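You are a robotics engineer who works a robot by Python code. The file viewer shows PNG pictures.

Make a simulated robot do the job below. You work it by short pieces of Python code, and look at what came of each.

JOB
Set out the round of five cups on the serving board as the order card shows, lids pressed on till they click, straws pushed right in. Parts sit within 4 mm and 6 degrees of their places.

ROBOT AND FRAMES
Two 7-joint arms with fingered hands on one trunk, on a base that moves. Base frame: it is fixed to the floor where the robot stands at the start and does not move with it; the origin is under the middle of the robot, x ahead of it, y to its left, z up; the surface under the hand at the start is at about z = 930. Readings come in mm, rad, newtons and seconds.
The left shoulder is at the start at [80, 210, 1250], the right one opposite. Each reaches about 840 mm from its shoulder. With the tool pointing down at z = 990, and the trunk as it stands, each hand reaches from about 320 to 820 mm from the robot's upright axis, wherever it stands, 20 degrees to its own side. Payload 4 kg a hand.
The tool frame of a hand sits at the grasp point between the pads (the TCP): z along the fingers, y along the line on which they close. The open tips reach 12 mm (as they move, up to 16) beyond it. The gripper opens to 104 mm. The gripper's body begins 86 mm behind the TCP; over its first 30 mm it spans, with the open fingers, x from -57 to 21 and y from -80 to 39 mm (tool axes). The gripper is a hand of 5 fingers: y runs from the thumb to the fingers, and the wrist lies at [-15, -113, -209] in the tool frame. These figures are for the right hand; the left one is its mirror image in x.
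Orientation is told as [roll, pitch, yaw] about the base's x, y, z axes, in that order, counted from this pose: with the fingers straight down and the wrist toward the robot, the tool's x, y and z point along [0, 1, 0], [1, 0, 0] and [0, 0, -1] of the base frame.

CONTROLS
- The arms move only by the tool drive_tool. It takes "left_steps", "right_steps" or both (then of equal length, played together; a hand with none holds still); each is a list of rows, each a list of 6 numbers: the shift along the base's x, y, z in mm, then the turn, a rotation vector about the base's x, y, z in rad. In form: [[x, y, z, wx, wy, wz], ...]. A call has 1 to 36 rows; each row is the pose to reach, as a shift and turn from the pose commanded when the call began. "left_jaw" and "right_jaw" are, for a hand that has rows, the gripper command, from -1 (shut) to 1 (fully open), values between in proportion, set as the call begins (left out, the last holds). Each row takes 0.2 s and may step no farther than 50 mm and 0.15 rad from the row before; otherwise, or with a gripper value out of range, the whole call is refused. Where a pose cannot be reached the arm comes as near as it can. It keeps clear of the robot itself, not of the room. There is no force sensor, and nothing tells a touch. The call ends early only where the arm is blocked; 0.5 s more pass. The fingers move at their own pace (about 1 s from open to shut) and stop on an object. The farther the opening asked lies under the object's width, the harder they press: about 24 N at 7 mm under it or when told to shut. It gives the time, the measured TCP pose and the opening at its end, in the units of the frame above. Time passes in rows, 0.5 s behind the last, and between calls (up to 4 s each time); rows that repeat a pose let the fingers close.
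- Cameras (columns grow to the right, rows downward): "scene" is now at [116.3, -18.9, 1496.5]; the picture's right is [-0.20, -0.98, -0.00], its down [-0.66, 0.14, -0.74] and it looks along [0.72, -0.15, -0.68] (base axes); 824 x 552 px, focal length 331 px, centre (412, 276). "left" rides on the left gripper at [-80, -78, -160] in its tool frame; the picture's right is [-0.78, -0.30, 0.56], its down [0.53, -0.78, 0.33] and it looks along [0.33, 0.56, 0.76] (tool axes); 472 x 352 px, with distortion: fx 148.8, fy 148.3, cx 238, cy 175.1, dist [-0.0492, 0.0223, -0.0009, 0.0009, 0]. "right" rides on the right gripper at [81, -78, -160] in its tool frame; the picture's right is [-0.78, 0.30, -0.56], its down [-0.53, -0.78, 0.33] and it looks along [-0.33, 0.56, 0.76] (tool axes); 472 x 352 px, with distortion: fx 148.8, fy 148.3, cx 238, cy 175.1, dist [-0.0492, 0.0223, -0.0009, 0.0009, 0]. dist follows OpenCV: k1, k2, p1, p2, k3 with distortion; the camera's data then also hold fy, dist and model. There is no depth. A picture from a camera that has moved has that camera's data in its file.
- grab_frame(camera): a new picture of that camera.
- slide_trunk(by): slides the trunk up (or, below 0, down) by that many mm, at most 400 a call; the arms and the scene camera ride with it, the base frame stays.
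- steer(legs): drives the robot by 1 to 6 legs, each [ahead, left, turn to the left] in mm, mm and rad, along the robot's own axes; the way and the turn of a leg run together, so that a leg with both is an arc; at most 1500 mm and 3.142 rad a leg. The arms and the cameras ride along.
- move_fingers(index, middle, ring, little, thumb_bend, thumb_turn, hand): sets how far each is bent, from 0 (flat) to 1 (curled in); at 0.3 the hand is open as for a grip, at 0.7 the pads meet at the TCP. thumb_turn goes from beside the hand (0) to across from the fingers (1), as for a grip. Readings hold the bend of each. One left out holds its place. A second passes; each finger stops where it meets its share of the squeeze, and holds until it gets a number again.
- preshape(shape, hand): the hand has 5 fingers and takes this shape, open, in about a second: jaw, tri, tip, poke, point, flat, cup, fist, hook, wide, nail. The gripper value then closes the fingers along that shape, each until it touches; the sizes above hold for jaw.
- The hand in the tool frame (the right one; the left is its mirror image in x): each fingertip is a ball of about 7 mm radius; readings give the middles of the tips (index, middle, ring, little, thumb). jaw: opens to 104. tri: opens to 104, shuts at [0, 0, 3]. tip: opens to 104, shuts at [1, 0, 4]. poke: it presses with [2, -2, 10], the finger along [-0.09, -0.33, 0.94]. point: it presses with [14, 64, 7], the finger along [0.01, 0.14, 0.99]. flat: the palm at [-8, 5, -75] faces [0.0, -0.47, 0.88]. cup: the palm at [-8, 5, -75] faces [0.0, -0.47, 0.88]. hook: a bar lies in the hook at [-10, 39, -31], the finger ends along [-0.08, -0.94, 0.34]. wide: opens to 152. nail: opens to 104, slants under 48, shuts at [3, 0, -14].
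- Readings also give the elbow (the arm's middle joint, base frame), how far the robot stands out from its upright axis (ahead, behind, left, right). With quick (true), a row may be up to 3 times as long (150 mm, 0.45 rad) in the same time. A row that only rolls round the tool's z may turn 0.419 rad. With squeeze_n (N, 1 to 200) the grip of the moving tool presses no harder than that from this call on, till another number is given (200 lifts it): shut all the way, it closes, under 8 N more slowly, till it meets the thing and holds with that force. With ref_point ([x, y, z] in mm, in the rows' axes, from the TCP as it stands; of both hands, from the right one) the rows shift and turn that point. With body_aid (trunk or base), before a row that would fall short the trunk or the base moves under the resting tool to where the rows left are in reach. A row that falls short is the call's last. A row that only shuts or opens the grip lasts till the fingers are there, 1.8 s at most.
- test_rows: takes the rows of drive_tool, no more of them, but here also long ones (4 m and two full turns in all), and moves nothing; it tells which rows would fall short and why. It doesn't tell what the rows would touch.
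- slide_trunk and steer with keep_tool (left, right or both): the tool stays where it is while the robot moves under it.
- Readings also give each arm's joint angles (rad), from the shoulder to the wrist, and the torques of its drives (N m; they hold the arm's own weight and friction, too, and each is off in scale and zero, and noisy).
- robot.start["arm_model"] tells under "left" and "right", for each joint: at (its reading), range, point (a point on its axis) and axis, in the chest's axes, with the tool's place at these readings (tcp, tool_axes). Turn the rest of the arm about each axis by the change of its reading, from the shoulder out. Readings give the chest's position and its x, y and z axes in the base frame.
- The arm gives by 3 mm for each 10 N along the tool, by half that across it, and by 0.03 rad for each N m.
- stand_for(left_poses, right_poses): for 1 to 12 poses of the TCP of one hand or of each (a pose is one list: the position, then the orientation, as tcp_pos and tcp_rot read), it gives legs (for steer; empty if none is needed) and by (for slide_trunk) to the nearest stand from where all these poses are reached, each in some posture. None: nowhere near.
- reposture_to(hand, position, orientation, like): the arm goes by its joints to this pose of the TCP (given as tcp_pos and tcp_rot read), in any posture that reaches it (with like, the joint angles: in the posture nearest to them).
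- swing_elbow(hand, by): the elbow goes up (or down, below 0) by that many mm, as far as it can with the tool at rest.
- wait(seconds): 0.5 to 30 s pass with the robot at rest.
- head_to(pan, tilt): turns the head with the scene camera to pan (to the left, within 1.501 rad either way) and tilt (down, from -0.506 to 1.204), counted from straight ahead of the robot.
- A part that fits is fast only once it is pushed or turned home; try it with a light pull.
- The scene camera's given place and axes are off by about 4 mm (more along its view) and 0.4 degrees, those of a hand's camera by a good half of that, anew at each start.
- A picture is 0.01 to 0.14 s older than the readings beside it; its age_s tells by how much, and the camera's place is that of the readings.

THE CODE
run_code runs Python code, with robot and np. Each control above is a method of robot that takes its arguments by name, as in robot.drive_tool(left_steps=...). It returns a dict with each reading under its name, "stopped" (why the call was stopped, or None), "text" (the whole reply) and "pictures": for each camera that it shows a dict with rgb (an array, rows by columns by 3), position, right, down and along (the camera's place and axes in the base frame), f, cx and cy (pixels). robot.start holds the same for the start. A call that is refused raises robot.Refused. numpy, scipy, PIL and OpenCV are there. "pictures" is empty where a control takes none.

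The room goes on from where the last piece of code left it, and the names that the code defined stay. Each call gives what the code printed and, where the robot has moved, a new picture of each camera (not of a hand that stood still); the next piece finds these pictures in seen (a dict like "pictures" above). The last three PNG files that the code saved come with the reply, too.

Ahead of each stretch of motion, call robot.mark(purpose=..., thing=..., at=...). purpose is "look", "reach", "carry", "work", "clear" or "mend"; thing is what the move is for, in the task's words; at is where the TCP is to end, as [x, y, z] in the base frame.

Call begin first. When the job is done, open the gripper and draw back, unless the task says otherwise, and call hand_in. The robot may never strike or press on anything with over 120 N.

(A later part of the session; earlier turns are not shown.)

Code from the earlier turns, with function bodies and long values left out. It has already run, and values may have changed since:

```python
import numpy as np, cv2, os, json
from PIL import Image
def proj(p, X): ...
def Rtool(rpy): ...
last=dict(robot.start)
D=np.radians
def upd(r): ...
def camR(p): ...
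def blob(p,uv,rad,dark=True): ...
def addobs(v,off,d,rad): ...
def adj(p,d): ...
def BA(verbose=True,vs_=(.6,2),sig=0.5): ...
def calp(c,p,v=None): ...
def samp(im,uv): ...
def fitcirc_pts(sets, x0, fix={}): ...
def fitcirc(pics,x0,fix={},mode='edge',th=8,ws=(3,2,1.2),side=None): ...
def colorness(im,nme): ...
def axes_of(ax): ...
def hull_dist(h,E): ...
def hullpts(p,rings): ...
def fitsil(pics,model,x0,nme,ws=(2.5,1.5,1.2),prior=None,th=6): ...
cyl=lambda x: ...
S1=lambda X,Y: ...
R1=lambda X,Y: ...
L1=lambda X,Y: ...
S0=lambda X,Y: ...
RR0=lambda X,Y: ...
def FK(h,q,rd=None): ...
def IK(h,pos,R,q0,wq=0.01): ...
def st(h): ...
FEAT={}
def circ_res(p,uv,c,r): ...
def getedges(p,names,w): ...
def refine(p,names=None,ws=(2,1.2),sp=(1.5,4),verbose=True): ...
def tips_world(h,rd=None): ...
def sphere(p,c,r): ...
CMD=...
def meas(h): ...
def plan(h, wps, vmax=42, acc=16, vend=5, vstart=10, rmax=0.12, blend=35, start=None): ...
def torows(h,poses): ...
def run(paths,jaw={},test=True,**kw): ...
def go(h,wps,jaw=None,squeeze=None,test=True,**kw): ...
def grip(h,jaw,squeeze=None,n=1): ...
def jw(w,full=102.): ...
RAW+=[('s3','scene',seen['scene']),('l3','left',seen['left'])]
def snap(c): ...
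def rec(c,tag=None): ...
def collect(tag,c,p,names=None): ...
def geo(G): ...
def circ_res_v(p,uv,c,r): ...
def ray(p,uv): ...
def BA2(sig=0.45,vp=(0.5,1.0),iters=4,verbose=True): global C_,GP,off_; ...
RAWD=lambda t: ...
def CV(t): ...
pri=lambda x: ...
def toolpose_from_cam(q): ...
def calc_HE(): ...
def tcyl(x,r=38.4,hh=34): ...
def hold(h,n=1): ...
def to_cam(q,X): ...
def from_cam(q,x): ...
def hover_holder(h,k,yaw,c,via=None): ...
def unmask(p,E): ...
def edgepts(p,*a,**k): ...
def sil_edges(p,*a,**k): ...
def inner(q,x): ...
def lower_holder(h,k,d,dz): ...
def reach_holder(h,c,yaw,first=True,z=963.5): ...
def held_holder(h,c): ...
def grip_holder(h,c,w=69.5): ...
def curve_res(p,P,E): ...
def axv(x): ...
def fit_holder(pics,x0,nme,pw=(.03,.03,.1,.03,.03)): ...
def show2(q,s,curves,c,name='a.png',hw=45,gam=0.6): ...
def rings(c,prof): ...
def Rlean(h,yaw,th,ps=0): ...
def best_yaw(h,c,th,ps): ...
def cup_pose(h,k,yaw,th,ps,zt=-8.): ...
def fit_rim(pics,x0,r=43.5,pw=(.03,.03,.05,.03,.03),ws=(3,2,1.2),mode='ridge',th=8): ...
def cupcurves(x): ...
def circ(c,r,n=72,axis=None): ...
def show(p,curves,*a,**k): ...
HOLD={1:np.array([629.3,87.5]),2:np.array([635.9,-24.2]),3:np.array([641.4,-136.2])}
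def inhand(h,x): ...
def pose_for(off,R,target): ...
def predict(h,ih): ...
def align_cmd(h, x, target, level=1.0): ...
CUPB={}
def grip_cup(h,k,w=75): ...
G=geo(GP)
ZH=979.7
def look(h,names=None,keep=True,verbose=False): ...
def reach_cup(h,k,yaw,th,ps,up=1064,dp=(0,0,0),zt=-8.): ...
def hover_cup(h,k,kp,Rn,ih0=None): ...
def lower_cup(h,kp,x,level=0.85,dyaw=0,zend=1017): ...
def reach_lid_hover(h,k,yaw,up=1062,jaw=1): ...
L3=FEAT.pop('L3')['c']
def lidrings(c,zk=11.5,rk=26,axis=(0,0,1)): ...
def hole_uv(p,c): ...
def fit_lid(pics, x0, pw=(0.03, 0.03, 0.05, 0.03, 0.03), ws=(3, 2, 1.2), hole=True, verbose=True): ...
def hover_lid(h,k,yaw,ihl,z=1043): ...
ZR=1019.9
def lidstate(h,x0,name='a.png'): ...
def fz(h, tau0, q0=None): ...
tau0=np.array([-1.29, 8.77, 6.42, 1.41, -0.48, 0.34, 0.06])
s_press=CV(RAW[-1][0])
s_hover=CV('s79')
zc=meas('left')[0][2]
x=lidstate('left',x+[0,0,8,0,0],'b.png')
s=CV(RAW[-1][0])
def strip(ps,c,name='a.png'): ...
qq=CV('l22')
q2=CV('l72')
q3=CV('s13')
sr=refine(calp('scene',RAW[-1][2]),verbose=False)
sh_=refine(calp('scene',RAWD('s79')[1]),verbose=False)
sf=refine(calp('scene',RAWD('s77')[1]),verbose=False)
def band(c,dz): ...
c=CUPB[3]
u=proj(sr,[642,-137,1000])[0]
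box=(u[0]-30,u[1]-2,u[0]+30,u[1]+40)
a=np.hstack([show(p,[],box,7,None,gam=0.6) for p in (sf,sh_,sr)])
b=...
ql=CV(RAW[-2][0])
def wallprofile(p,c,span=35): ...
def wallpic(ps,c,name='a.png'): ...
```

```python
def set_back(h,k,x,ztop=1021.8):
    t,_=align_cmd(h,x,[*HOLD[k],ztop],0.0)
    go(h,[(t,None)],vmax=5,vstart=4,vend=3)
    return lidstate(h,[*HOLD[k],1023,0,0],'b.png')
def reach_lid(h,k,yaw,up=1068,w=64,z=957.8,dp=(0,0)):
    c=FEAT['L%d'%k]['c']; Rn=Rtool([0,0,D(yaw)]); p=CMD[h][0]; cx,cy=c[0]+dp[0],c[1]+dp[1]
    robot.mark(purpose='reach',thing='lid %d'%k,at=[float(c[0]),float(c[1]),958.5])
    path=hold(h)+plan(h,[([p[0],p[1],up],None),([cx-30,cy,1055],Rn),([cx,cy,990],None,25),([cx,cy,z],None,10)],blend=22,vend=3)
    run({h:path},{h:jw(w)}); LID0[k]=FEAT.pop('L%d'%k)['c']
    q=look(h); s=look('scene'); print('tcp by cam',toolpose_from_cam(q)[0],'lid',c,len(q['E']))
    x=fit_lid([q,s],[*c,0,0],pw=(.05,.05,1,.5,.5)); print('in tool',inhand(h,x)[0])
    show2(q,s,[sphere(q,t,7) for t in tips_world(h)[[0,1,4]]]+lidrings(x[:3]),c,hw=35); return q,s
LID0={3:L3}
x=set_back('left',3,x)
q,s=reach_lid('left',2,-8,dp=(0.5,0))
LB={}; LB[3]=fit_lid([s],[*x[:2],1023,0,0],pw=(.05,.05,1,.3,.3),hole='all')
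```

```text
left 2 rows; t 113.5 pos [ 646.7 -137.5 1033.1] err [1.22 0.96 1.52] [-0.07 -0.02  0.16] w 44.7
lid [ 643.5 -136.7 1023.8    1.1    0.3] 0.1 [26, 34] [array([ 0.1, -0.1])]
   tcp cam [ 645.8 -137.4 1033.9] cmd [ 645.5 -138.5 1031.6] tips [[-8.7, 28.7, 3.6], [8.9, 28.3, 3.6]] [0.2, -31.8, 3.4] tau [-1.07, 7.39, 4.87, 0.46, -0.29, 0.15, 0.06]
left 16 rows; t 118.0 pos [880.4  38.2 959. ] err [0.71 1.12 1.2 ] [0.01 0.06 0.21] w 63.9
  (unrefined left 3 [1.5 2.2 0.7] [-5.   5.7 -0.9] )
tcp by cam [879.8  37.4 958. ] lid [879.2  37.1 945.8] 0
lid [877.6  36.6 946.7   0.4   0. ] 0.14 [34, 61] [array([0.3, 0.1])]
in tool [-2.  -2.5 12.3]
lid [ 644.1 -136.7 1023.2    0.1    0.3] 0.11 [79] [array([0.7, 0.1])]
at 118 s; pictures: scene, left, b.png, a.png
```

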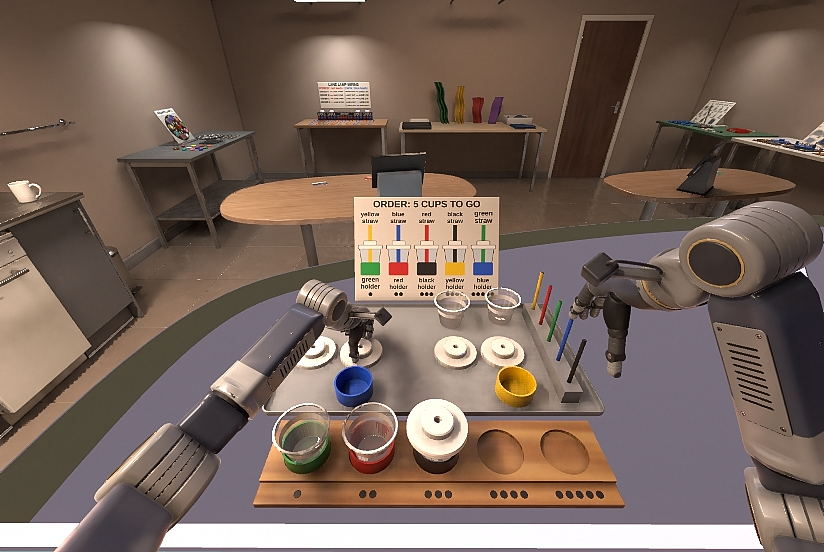

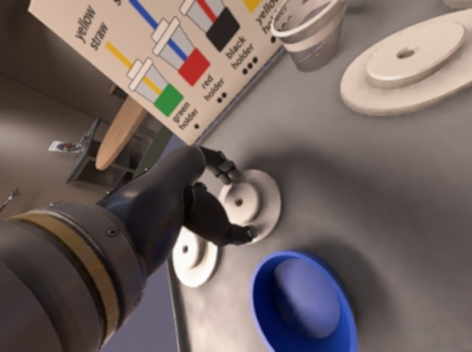

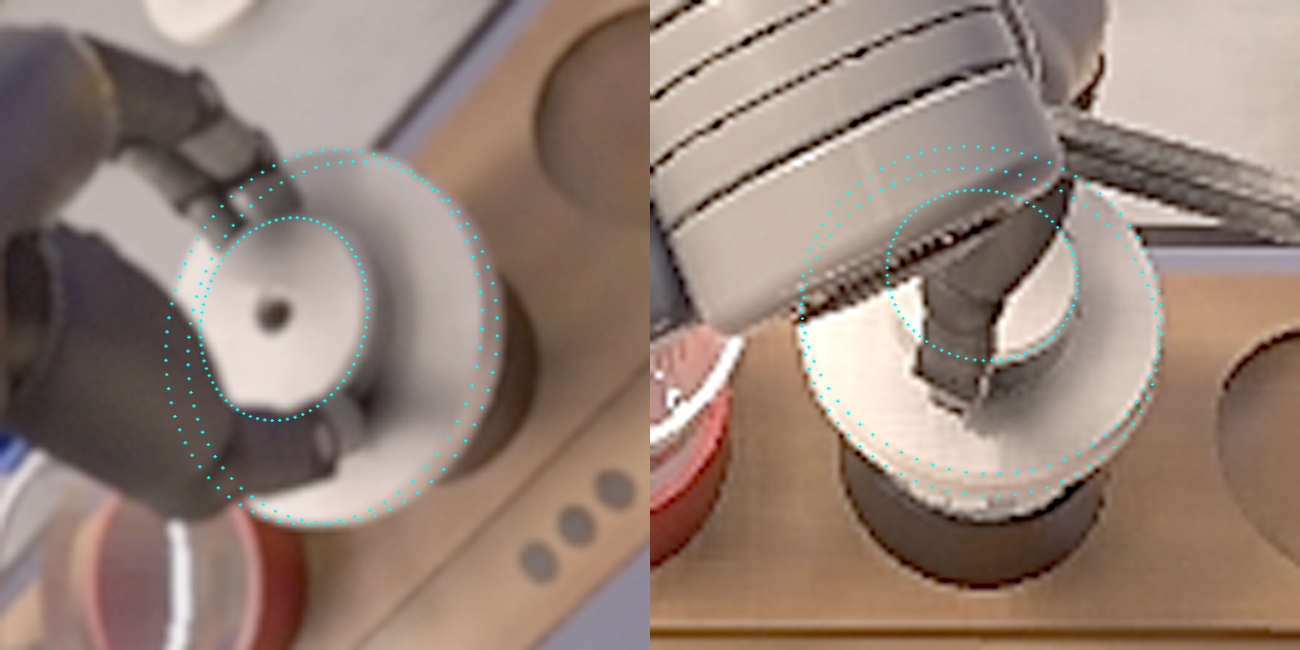

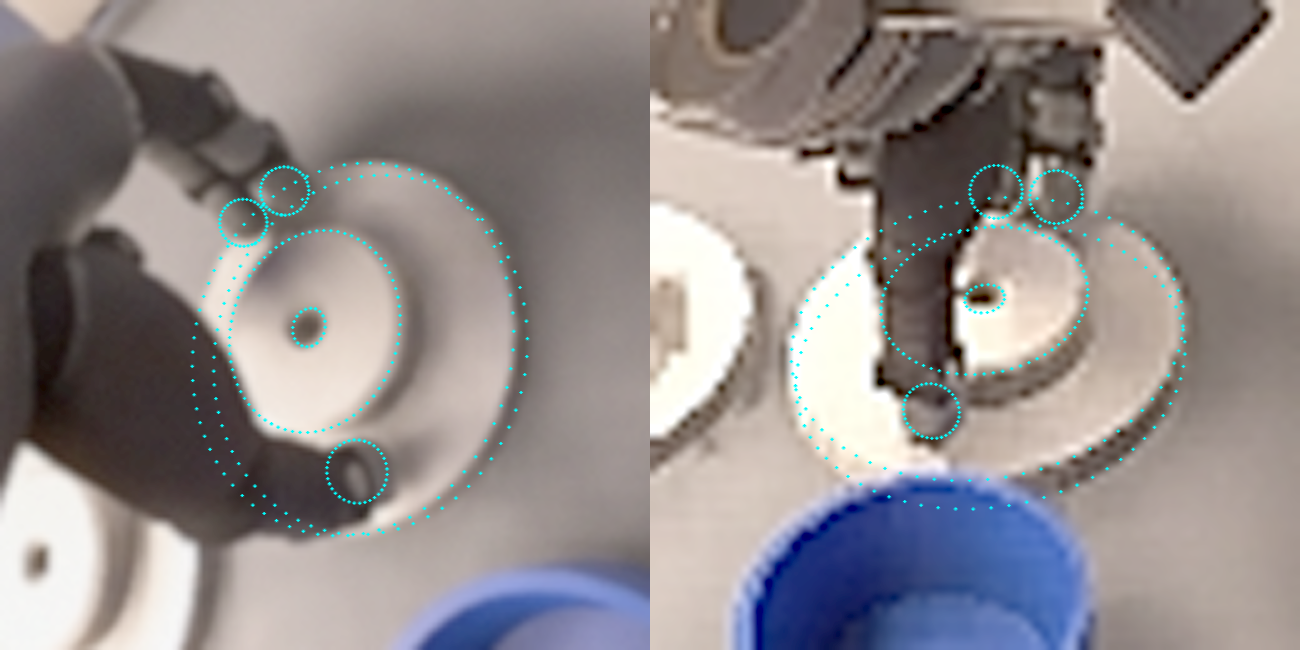

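```python
def grip_lid(h,k,d=(0,0,-1),w=40):
    run({h:[(CMD[h][0]+d,CMD[h][1])]*2},{h:jw(w)},squeeze_n=14); st(h)
    q=look(h); s=look('scene'); x=fit_lid([q,s],[*LID0[k],0,0],pw=(.05,.05,.5,.1,.1)); i=inhand(h,x); print('in tool',i)
    tp=np.array(last[h+'_fingertips']); gap=(tp[0,1]+tp[1,1])/2-tp[4,1]
    show2(q,s,lidrings(x[:3],axis=axv(x)),x[:3],'b.png',hw=35)
    if not(58<gap<65) or abs(i[0][0])>3.5 or i[0][2]>14: raise RuntimeError('grip %.1f'%gap)
    return i
ihl=grip_lid('left',2,(-0.7,-0.9,-1.2))
q,s,x=hover_lid('left',2,-8,ihl)
CUPB[1]=fit_rim([q,s],[*CUPB[1][:3],0,0],pw=(.03,.03,.5,.5,.5),ws=(2,1.2)); print(CUPB[2])
```

```text
left 2 rows; t 118.9 pos [880.4  36.3 955. ] err [ 1.41  0.12 -1.6 ] [0.02 0.17 0.21] w 47.6
left t 118.9 pos [880.4, 36.3, 955.0] rot [ 0.    0.17 -7.79] w 47.6 elbow [499.2, 195.4, 1103.3] chest z 1250.5
   tips [[-9.0, 30.2, 3.9], [9.7, 31.2, 3.7], [24.7, -7.2, -59.0], [35.8, -8.7, -64.3], [0.2, -30.6, 3.1]] bend [0.52, 0.52, 0.97, 0.98, 0.52, 1.0]
   q [0.26, 1.098, -0.918, 0.941, 0.623, -1.117, 0.291] tau [-1.64, 12.45, 5.82, 2.42, -0.15, 0.35, 0.07]
  (unrefined left 3 [1.  1.9 0.7] [-4.7  6.2 -1.5] )
lid [879.9  35.4 945.9   0.2  -0.3] 0.08 [38, 54] [array([ 0.6, -0. ])]
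in tool (array([-0.9, -0.4,  9.1]), array([-0., -0., -1.]))
left 14 rows; t 122.1 pos [ 639.2  -25.7 1051.2] err [-0.24  0.65 -0.91] [0.01 0.06 0.21] w 44.6
left t 122.1 pos [639.2, -25.7, 1051.2] rot [ 0.    0.06 -7.79] w 44.6 elbow [460.2, 226.1, 1068.9] chest z 1248.7
   tips [[-8.2, 30.0, 3.5], [9.4, 29.7, 4.2], [25.2, -4.5, -66.4], [36.7, -5.6, -71.0], [-1.0, -30.5, 3.4]] bend [0.52, 0.53, 1.0, 1.0, 0.54, 1.0]
   q [0.435, 0.951, -1.038, 2.025, 0.536, -1.847, 0.791] tau [-1.18, 7.23, 5.67, 0.9, -0.47, 0.39, 0.05]
pred [ 638.7  -26.6 1042.1   -0.    -0.3]
lid [ 638.2  -25.5 1043.    -0.     0.2] 0.13 [23, 50] [array([0.1, 0. ])]
rim [ 632.    84.7 1019.9    0.7    0.3] 0.09 [40, 40]
[ 639.   -27.2 1019.9    1.    -0.2]
at 122 s; pictures: scene, left, b.png, a.png
```

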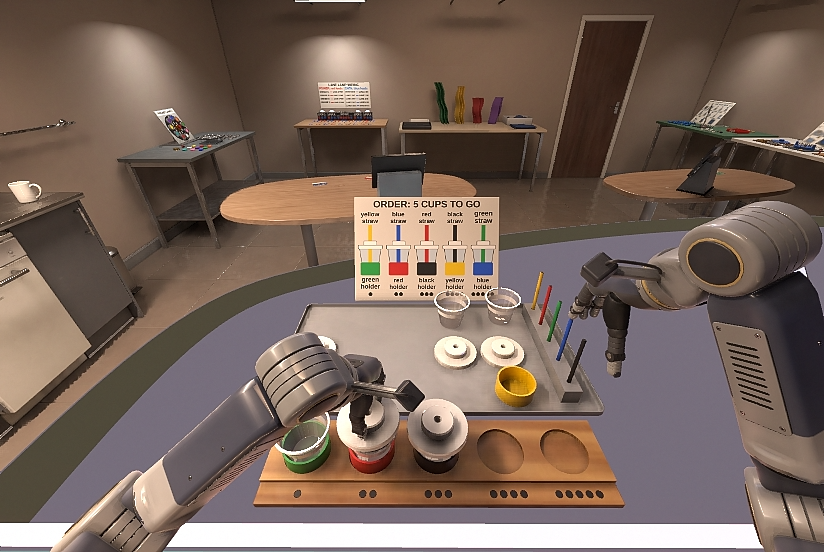

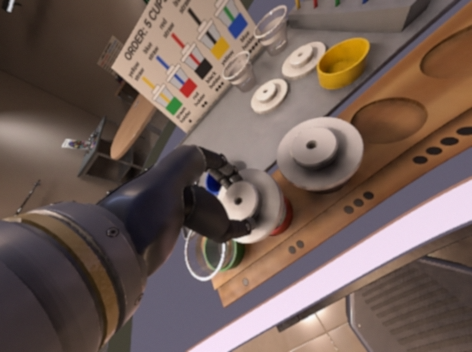

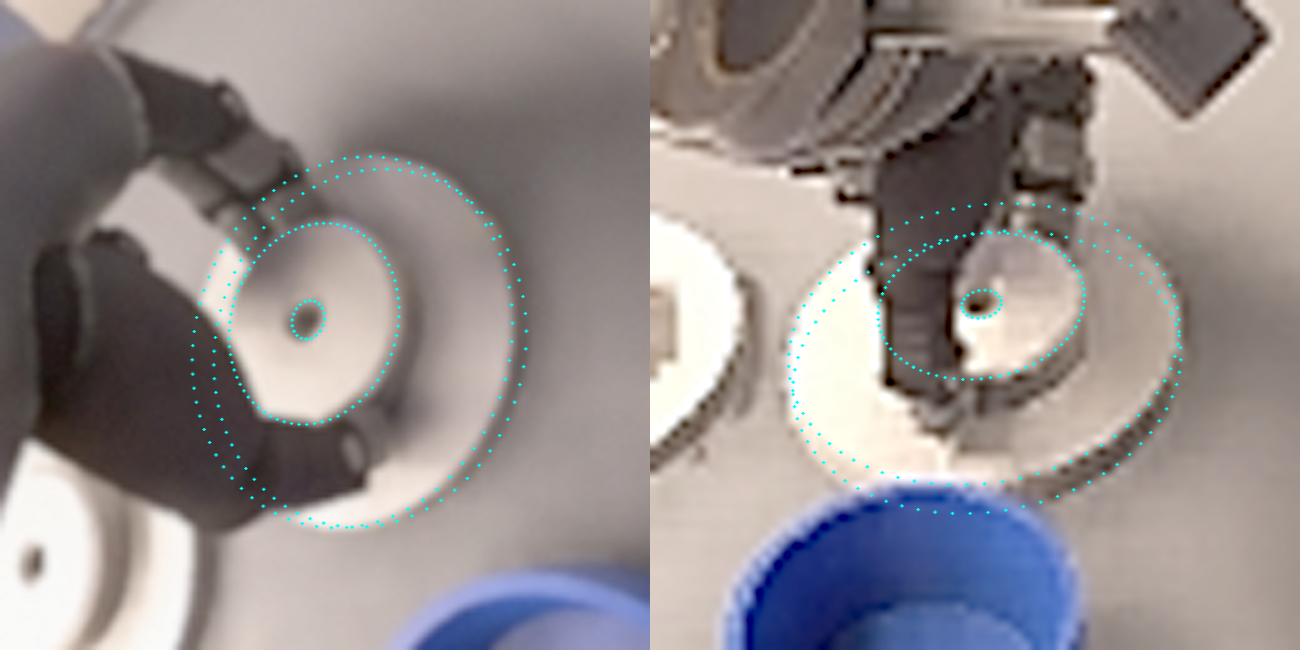

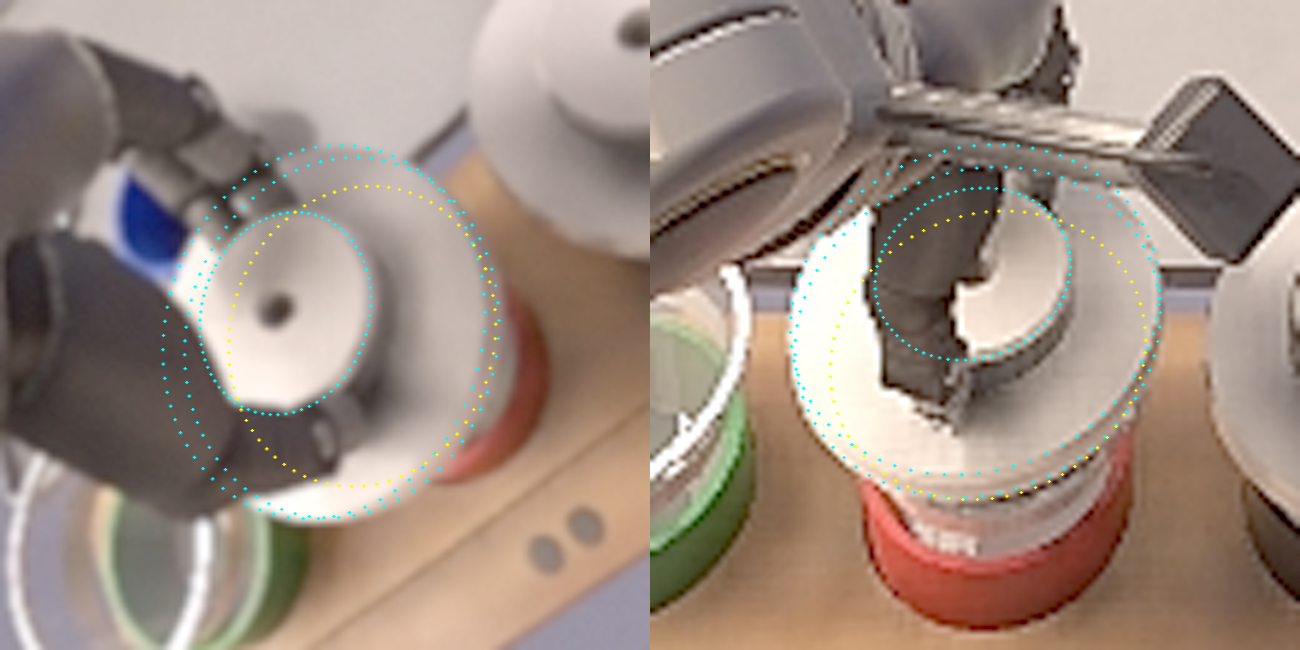

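```python
def press_lid(h,k,x,dp=(-0.6,0),over=15.5):
    tau0=np.array(last[h+'_joint torques']); sh_=refine(calp('scene',[p for t,c,p in RAW if c=='scene'][-1]),verbose=False)
    t1,R1_=align_cmd(h,x,[CUPB[k][0]+dp[0],CUPB[k][1]+dp[1],1036],0.7)
    robot.mark(purpose='work',thing='lid %d'%k,at=[float(v) for v in t1-[0,0,13]])
    go(h,[(t1,R1_),(t1-[0,0,12],None),(t1+[-1.5,0,-13-over],None,4)],vmax=5,vstart=4,vend=3,blend=2)
    x=lidstate(h,[*CUPB[k][:2],1023,0,0],'b.png'); F=fz(h,tau0); print('F',F)
    if x[2]>1024.6 or np.hypot(*x[3:])>3.5 or F[2]>-17: raise RuntimeError('lid not home')
    zc=meas(h)[0][2]
    go(h,[([t1[0],t1[1],zc+8.5],None)],vmax=9,vstart=6,vend=3)
    x=lidstate(h,x+[0,0,8,0,0],'b.png'); sr=refine(calp('scene',RAW[-1][2]),verbose=False)
    wallpic([sh_,sr],CUPB[k]); strip([sh_,sr],np.array([*CUPB[k][:2],1000]),'c.png'); return x
x=press_lid('left',2,x)
```

```text
left 9 rows; t 124.1 pos [ 639.2  -27.3 1031.7] err [ 1.07  0.76 15.11] [-0.45 -0.66  0.43] w 45.2
lid [ 637.3  -28.  1023.3    0.6   -1. ] 0.13 [30, 45] [array([0.1, 0. ])]
   tcp cam [ 638.7  -27.  1032.4] cmd [ 638.1  -28.1 1016.6] tips [[-7.2, 29.3, 4.6], [9.3, 29.2, 3.2]] [-0.1, -32.0, 2.8] tau [-2.11, -0.39, -3.88, -3.46, 1.17, -1.09, -0.21]
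F [  2.   -3.4 -26. ]
left 3 rows; t 125.2 pos [ 639.5  -28.1 1040.1] err [-0.13 -0.04 -0.1 ] [0.1  0.02 0.21] w 45.3
lid [ 638.7  -28.9 1031.     3.1    0.4] 0.15 [26, 56] [array([0.4, 0.1])]
   tcp cam [ 640.2  -27.7 1040.9] cmd [ 639.6  -28.1 1040.2] tips [[-8.8, 29.3, 5.0], [9.3, 29.2, 3.2]] [-0.1, -32.0, 2.8] tau [-0.89, 6.97, 5.46, 1.72, -0.59, 0.43, 0.07]
at 125 s; pictures: scene, left, b.png, a.png, c.png
```

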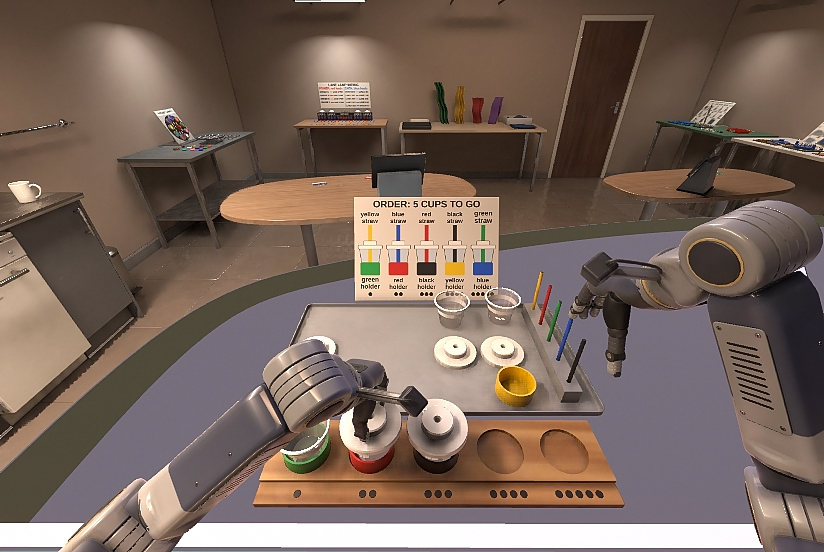

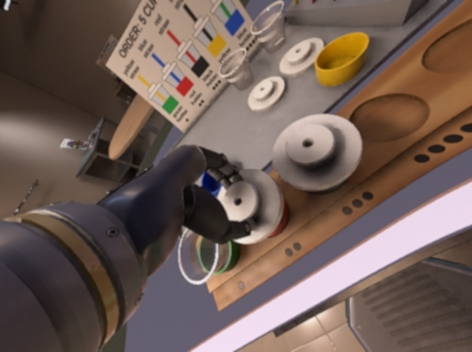

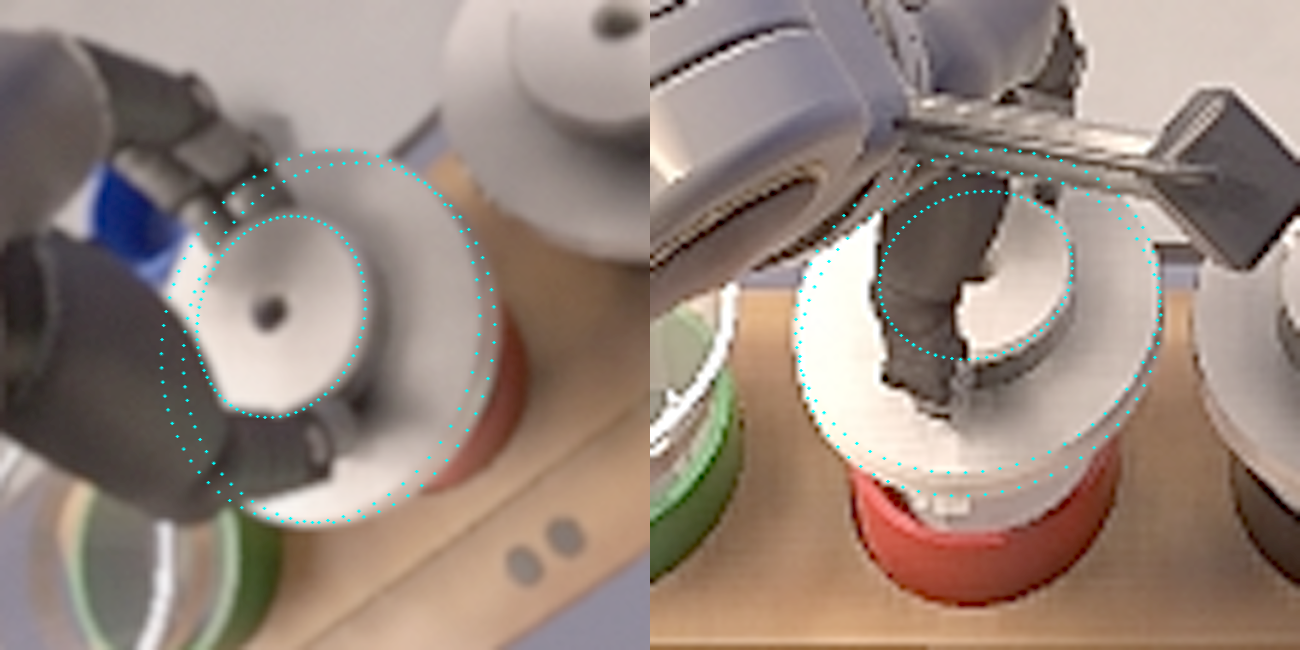

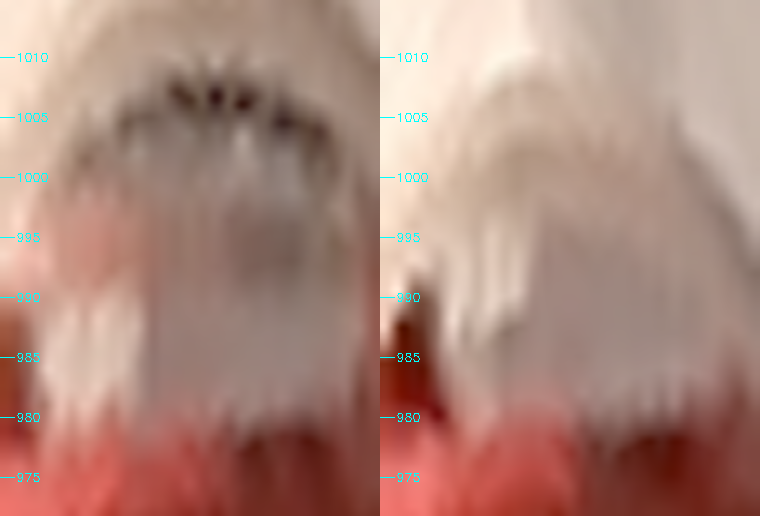

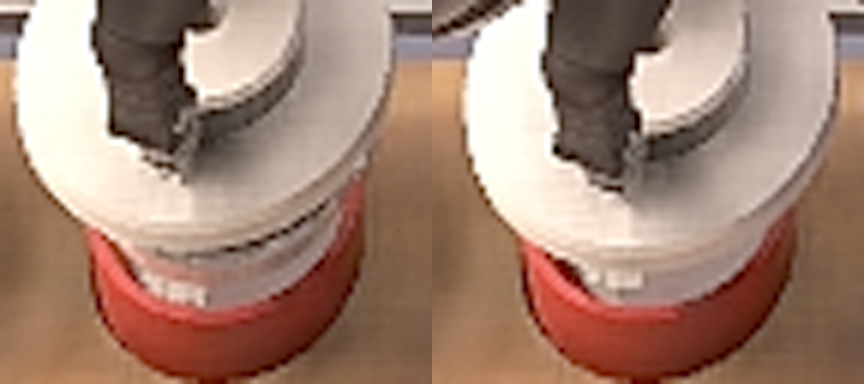

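```python
x=set_back('left',2,x+[0.5,0,0,0,0])
q,s=reach_lid('left',1,2,dp=(0,-0.7),z=957)
LB[2]=fit_lid([s],[*x[:2],1023.2,0,0],pw=(.05,.05,1,.3,.3),hole='all')
CUPB[1]=fit_rim([s],[*CUPB[1][:2],ZR,0,0],pw=(.03,.03,3,.5,.5),ws=(2,1.2))
```

```text
left 3 rows; t 126.1 pos [ 637.7  -25.8 1031.9] err [ 0.18 -0.94  0.89] [-0.03 -0.08  0.21] w 45.3
lid [ 636.3  -26.8 1024.     3.2    1. ] 0.18 [27, 50] [array([0.2, 0.1])]
   tcp cam [ 638.2  -25.4 1033.2] cmd [ 637.5  -24.9 1031. ] tips [[-8.8, 29.3, 5.0], [9.3, 29.2, 3.2]] [-0.1, -32.0, 2.8] tau [-0.82, 5.82, 4.35, 1.31, -0.36, 0.12, 0.05]
left 16 rows; t 131.3 pos [874.  150.2 958.2] err [0.05 1.74 1.2 ] [ 0.06 -0.11 -0.11] w 64.5
  (unrefined left 0 [0. 0. 0.] [-0.  0. -0.] )
tcp by cam [872.7 149.2 958.8] lid [873.9 149.2 945.8] 0
lid [871.9 148.  947.2   1.    0. ] 0.07 [35, 54] [array([0.6, 0. ])]
in tool [-2.1 -2.2 11. ]
lid [ 636.8  -26.3 1023.3   -0.4    0. ] 0.11 [79] [array([ 0.5, -0.2])]
rim [ 632.    85.  1019.9    0.4   -0.1] 0.09 [52]
at 131 s; pictures: scene, left, b.png, a.png
```

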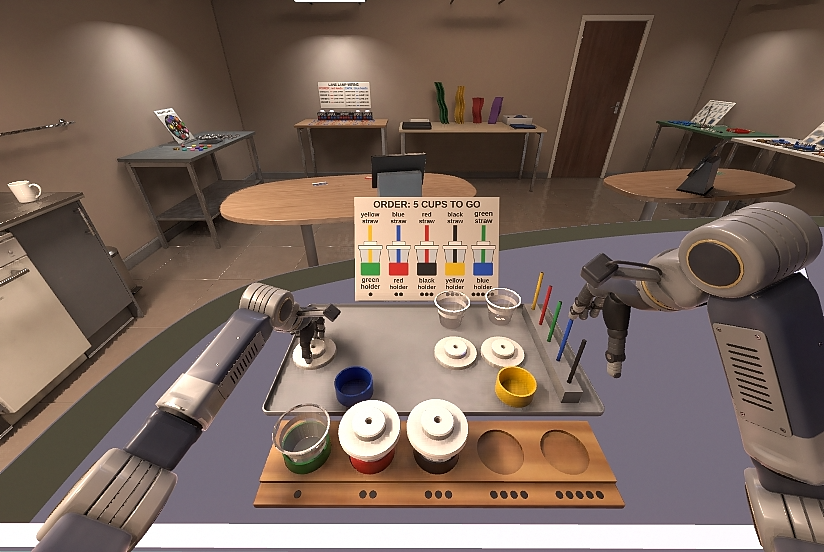

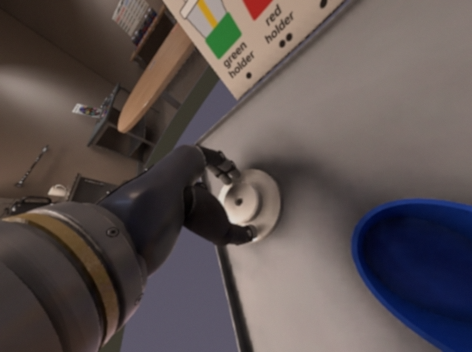

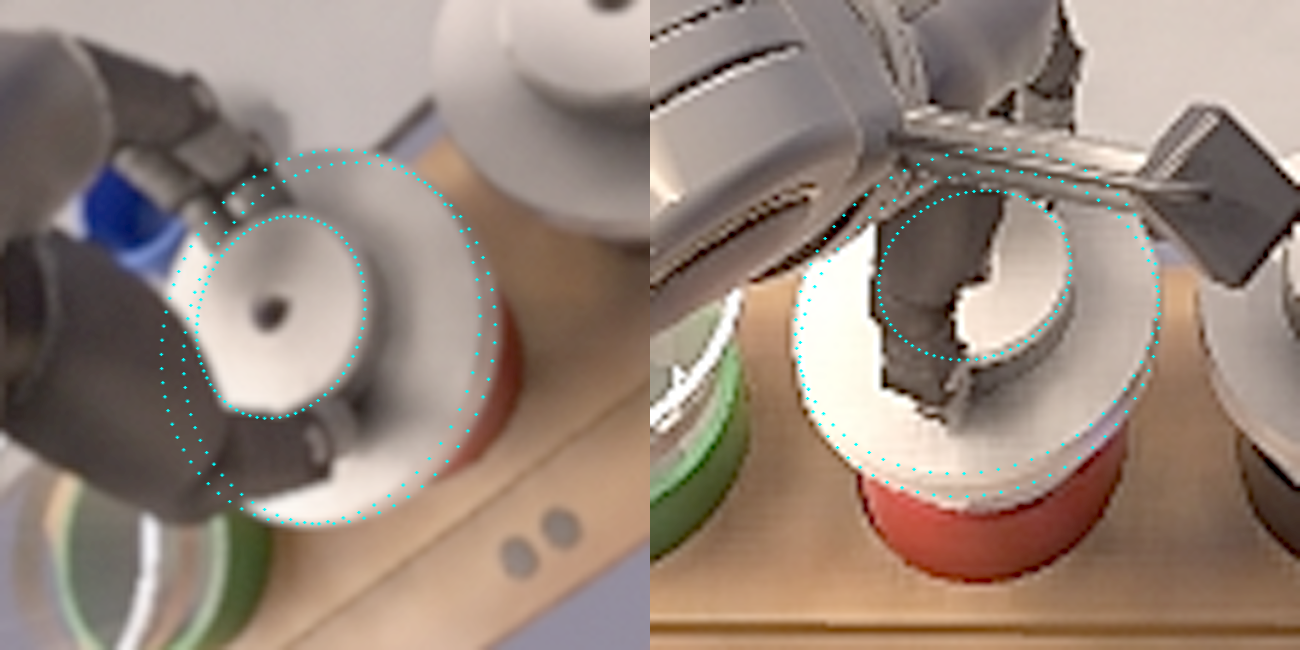

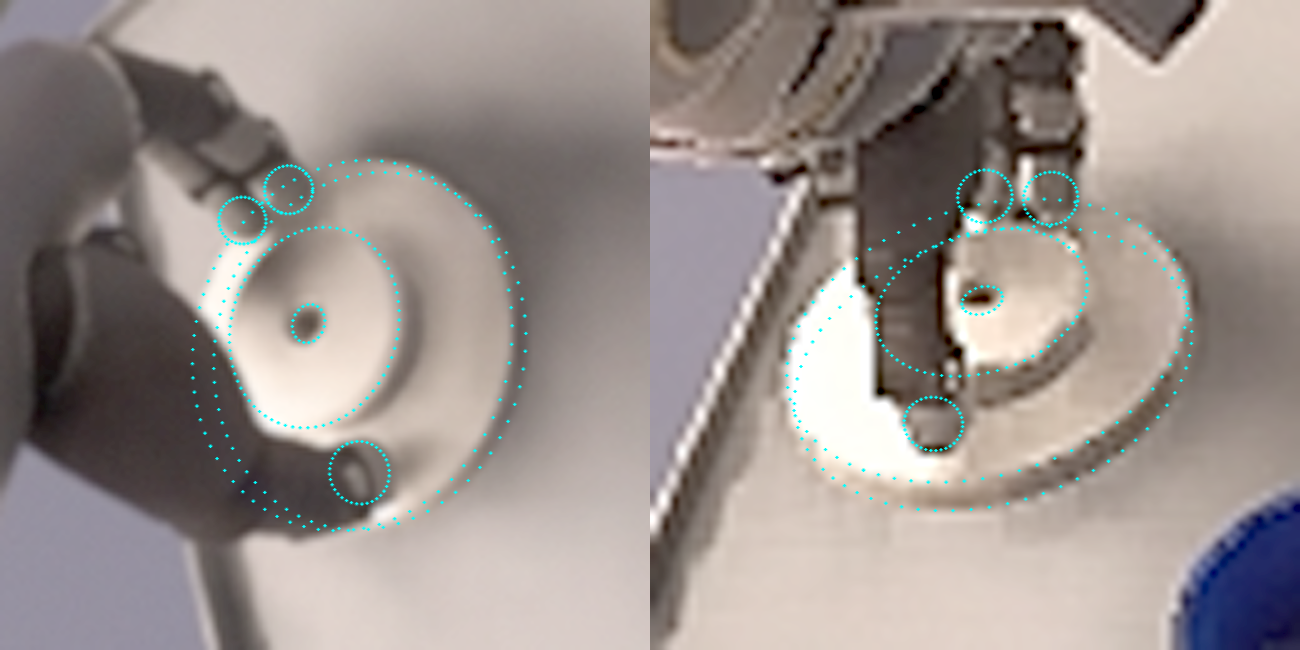

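```python
ihl=grip_lid('left',1,(-0.5,-0.8,-0.8))
q,s,x=hover_lid('left',1,-8,ihl); print(CUPB[1],len(q['E']),len(s['E']))
```

```text
left 2 rows; t 132.2 pos [873.6 148.  958. ] err [0.15 0.34 1.8 ] [ 0.06 -0.11 -0.22] w 49.5
left t 132.2 pos [873.6, 148.0, 958.0] rot [ 0.06 -0.11  1.78] w 49.5 elbow [474.0, 236.1, 1094.6] chest z 1250.2
   tips [[-9.2, 30.8, 3.8], [8.9, 32.3, 4.2], [25.2, -6.8, -54.8], [36.0, -7.8, -62.2], [-0.4, -33.1, 3.1]] bend [0.51, 0.51, 0.95, 0.96, 0.51, 1.0]
   q [0.454, 1.07, -0.888, 0.99, 0.6, -1.143, 0.272] tau [-1.38, 12.52, 5.68, 2.95, -0.22, 0.42, 0.08]
  (unrefined left 0 [0. 0. 0.] [0. 0. 0.] )
lid [874.6 148.4 946.    0.7  -0.9] 0.15 [25, 53] [array([0.5, 0.3])]
in tool (array([ 0.4,  1. , 12. ]), array([-0.,  0., -1.]))
left 14 rows; t 135.5 pos [ 629.3   85.2 1056.3] err [-1.63  0.43  1.27] [-0.1   0.13 -0.02] w 45.0
left t 135.5 pos [629.3, 85.2, 1056.3] rot [-0.11  0.11 -8.02] w 45.0 elbow [388.9, 276.2, 1044.0] chest z 1249.0
   tips [[-9.2, 29.0, 3.6], [7.6, 31.6, 4.5], [24.6, -5.6, -64.8], [37.2, -5.0, -70.1], [0.0, -30.1, 2.7]] bend [0.52, 0.52, 1.0, 1.0, 0.53, 1.0]
   q [0.799, 0.864, -0.953, 2.114, 0.681, -1.815, 0.475] tau [-1.76, 7.17, 5.51, 0.92, -0.29, 0.42, 0.09]
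pred [ 630.3   85.4 1044.3    1.    -0.8]
lid [ 631.2   84.6 1044.8    0.3   -0.8] 0.13 [24, 43] [array([0.2, 0.2])]
[ 632.    85.  1019.9    0.4   -0.1] 9 21
at 136 s; pictures: scene, left, b.png, a.png
```

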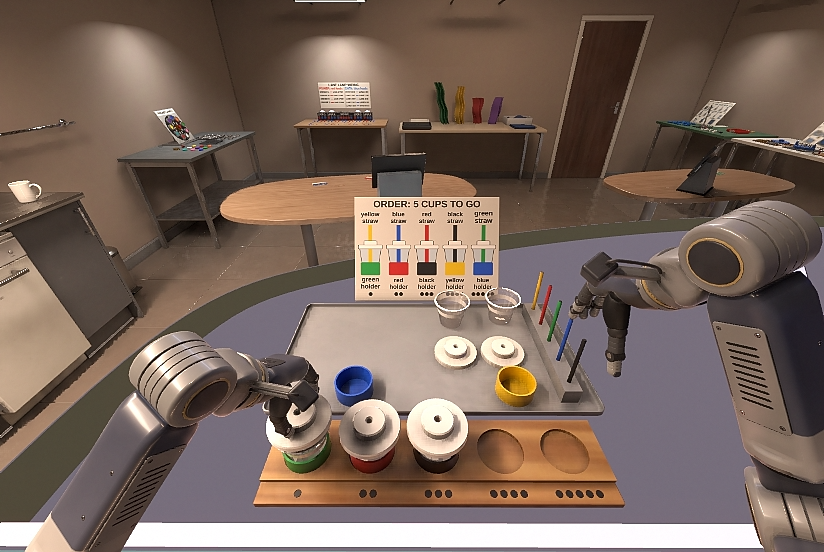

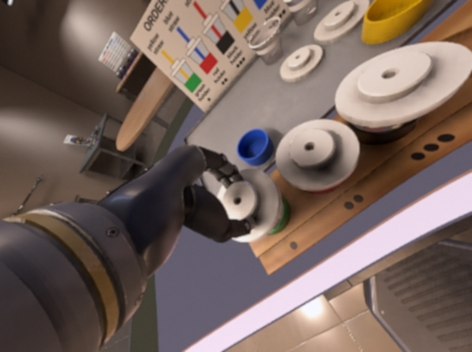

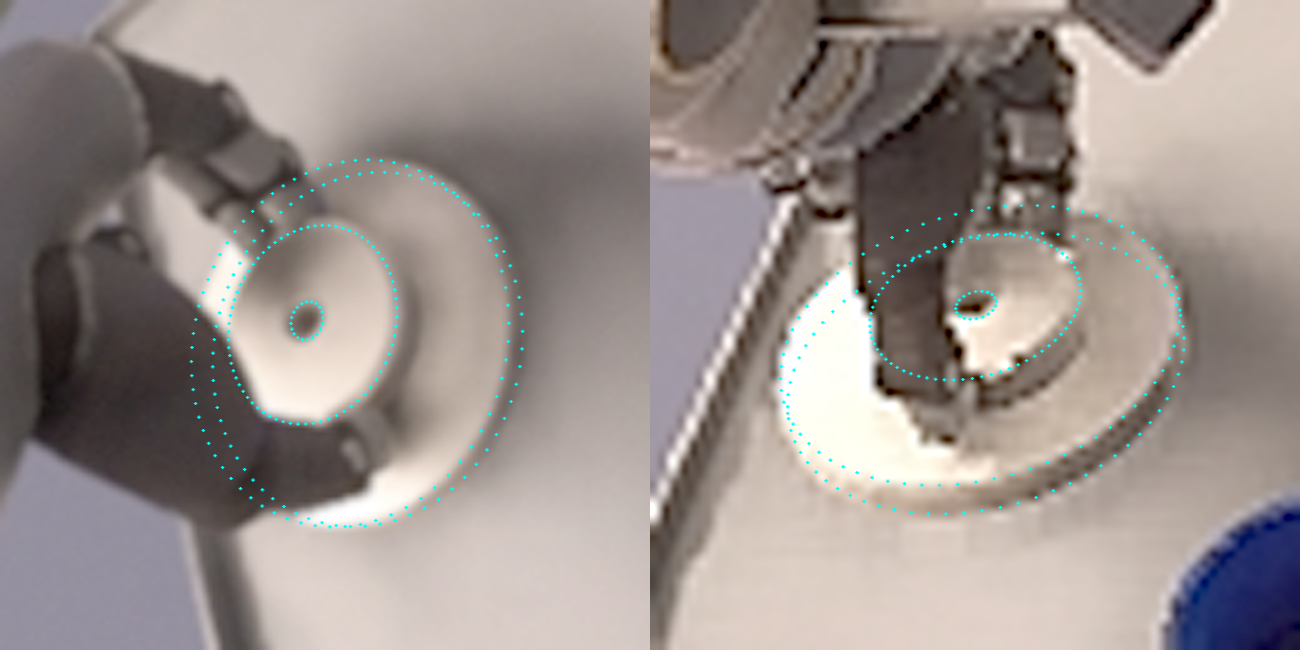

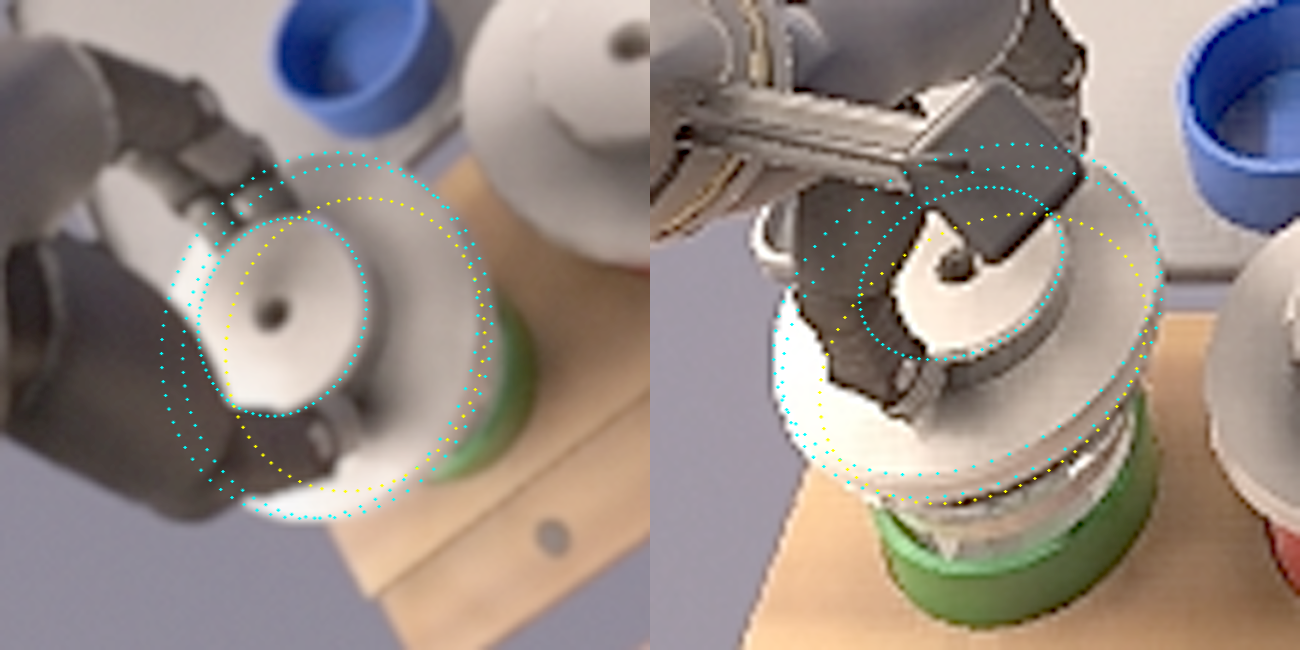

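```python
x=press_lid('left',1,x,dp=(-0.8,0.3),over=16)
```

```text
left 9 rows; t 137.6 pos [ 629.2   84.6 1032.2] err [-0.19 -0.93 14.96] [ 0.2  -0.62  0.27] w 46.3
lid [ 631.4   85.6 1022.3   -1.    -0.5] 0.13 [21, 44] [array([0.3, 0.1])]
   tcp cam [ 629.8   85.2 1032.4] cmd [ 629.4   85.5 1017.2] tips [[-9.2, 29.0, 3.6], [8.5, 31.4, 4.0]] [-1.2, -29.6, 3.2] tau [-2.39, 0.05, -4.14, -3.81, 0.77, -1.82, -0.14]
F [  2.2  -3.2 -27.7]
left 3 rows; t 139.3 pos [ 632.1   85.7 1040.3] err [ 1.21  0.17 -0.4 ] [0.2  0.19 0.04] w 44.7
lid [ 633.4   85.3 1029.5    0.5    0.6] 0.1 [22, 46] [array([ 0.3, -0. ])]
   tcp cam [ 632.3   85.  1040.8] cmd [ 630.9   85.5 1040.7] tips [[-9.2, 29.0, 3.6], [8.5, 31.4, 4.0]] [-1.2, -29.6, 3.2] tau [-1.0, 6.18, 5.11, 1.35, -0.37, 0.51, 0.06]
at 139 s; pictures: scene, left, b.png, a.png, c.png
```

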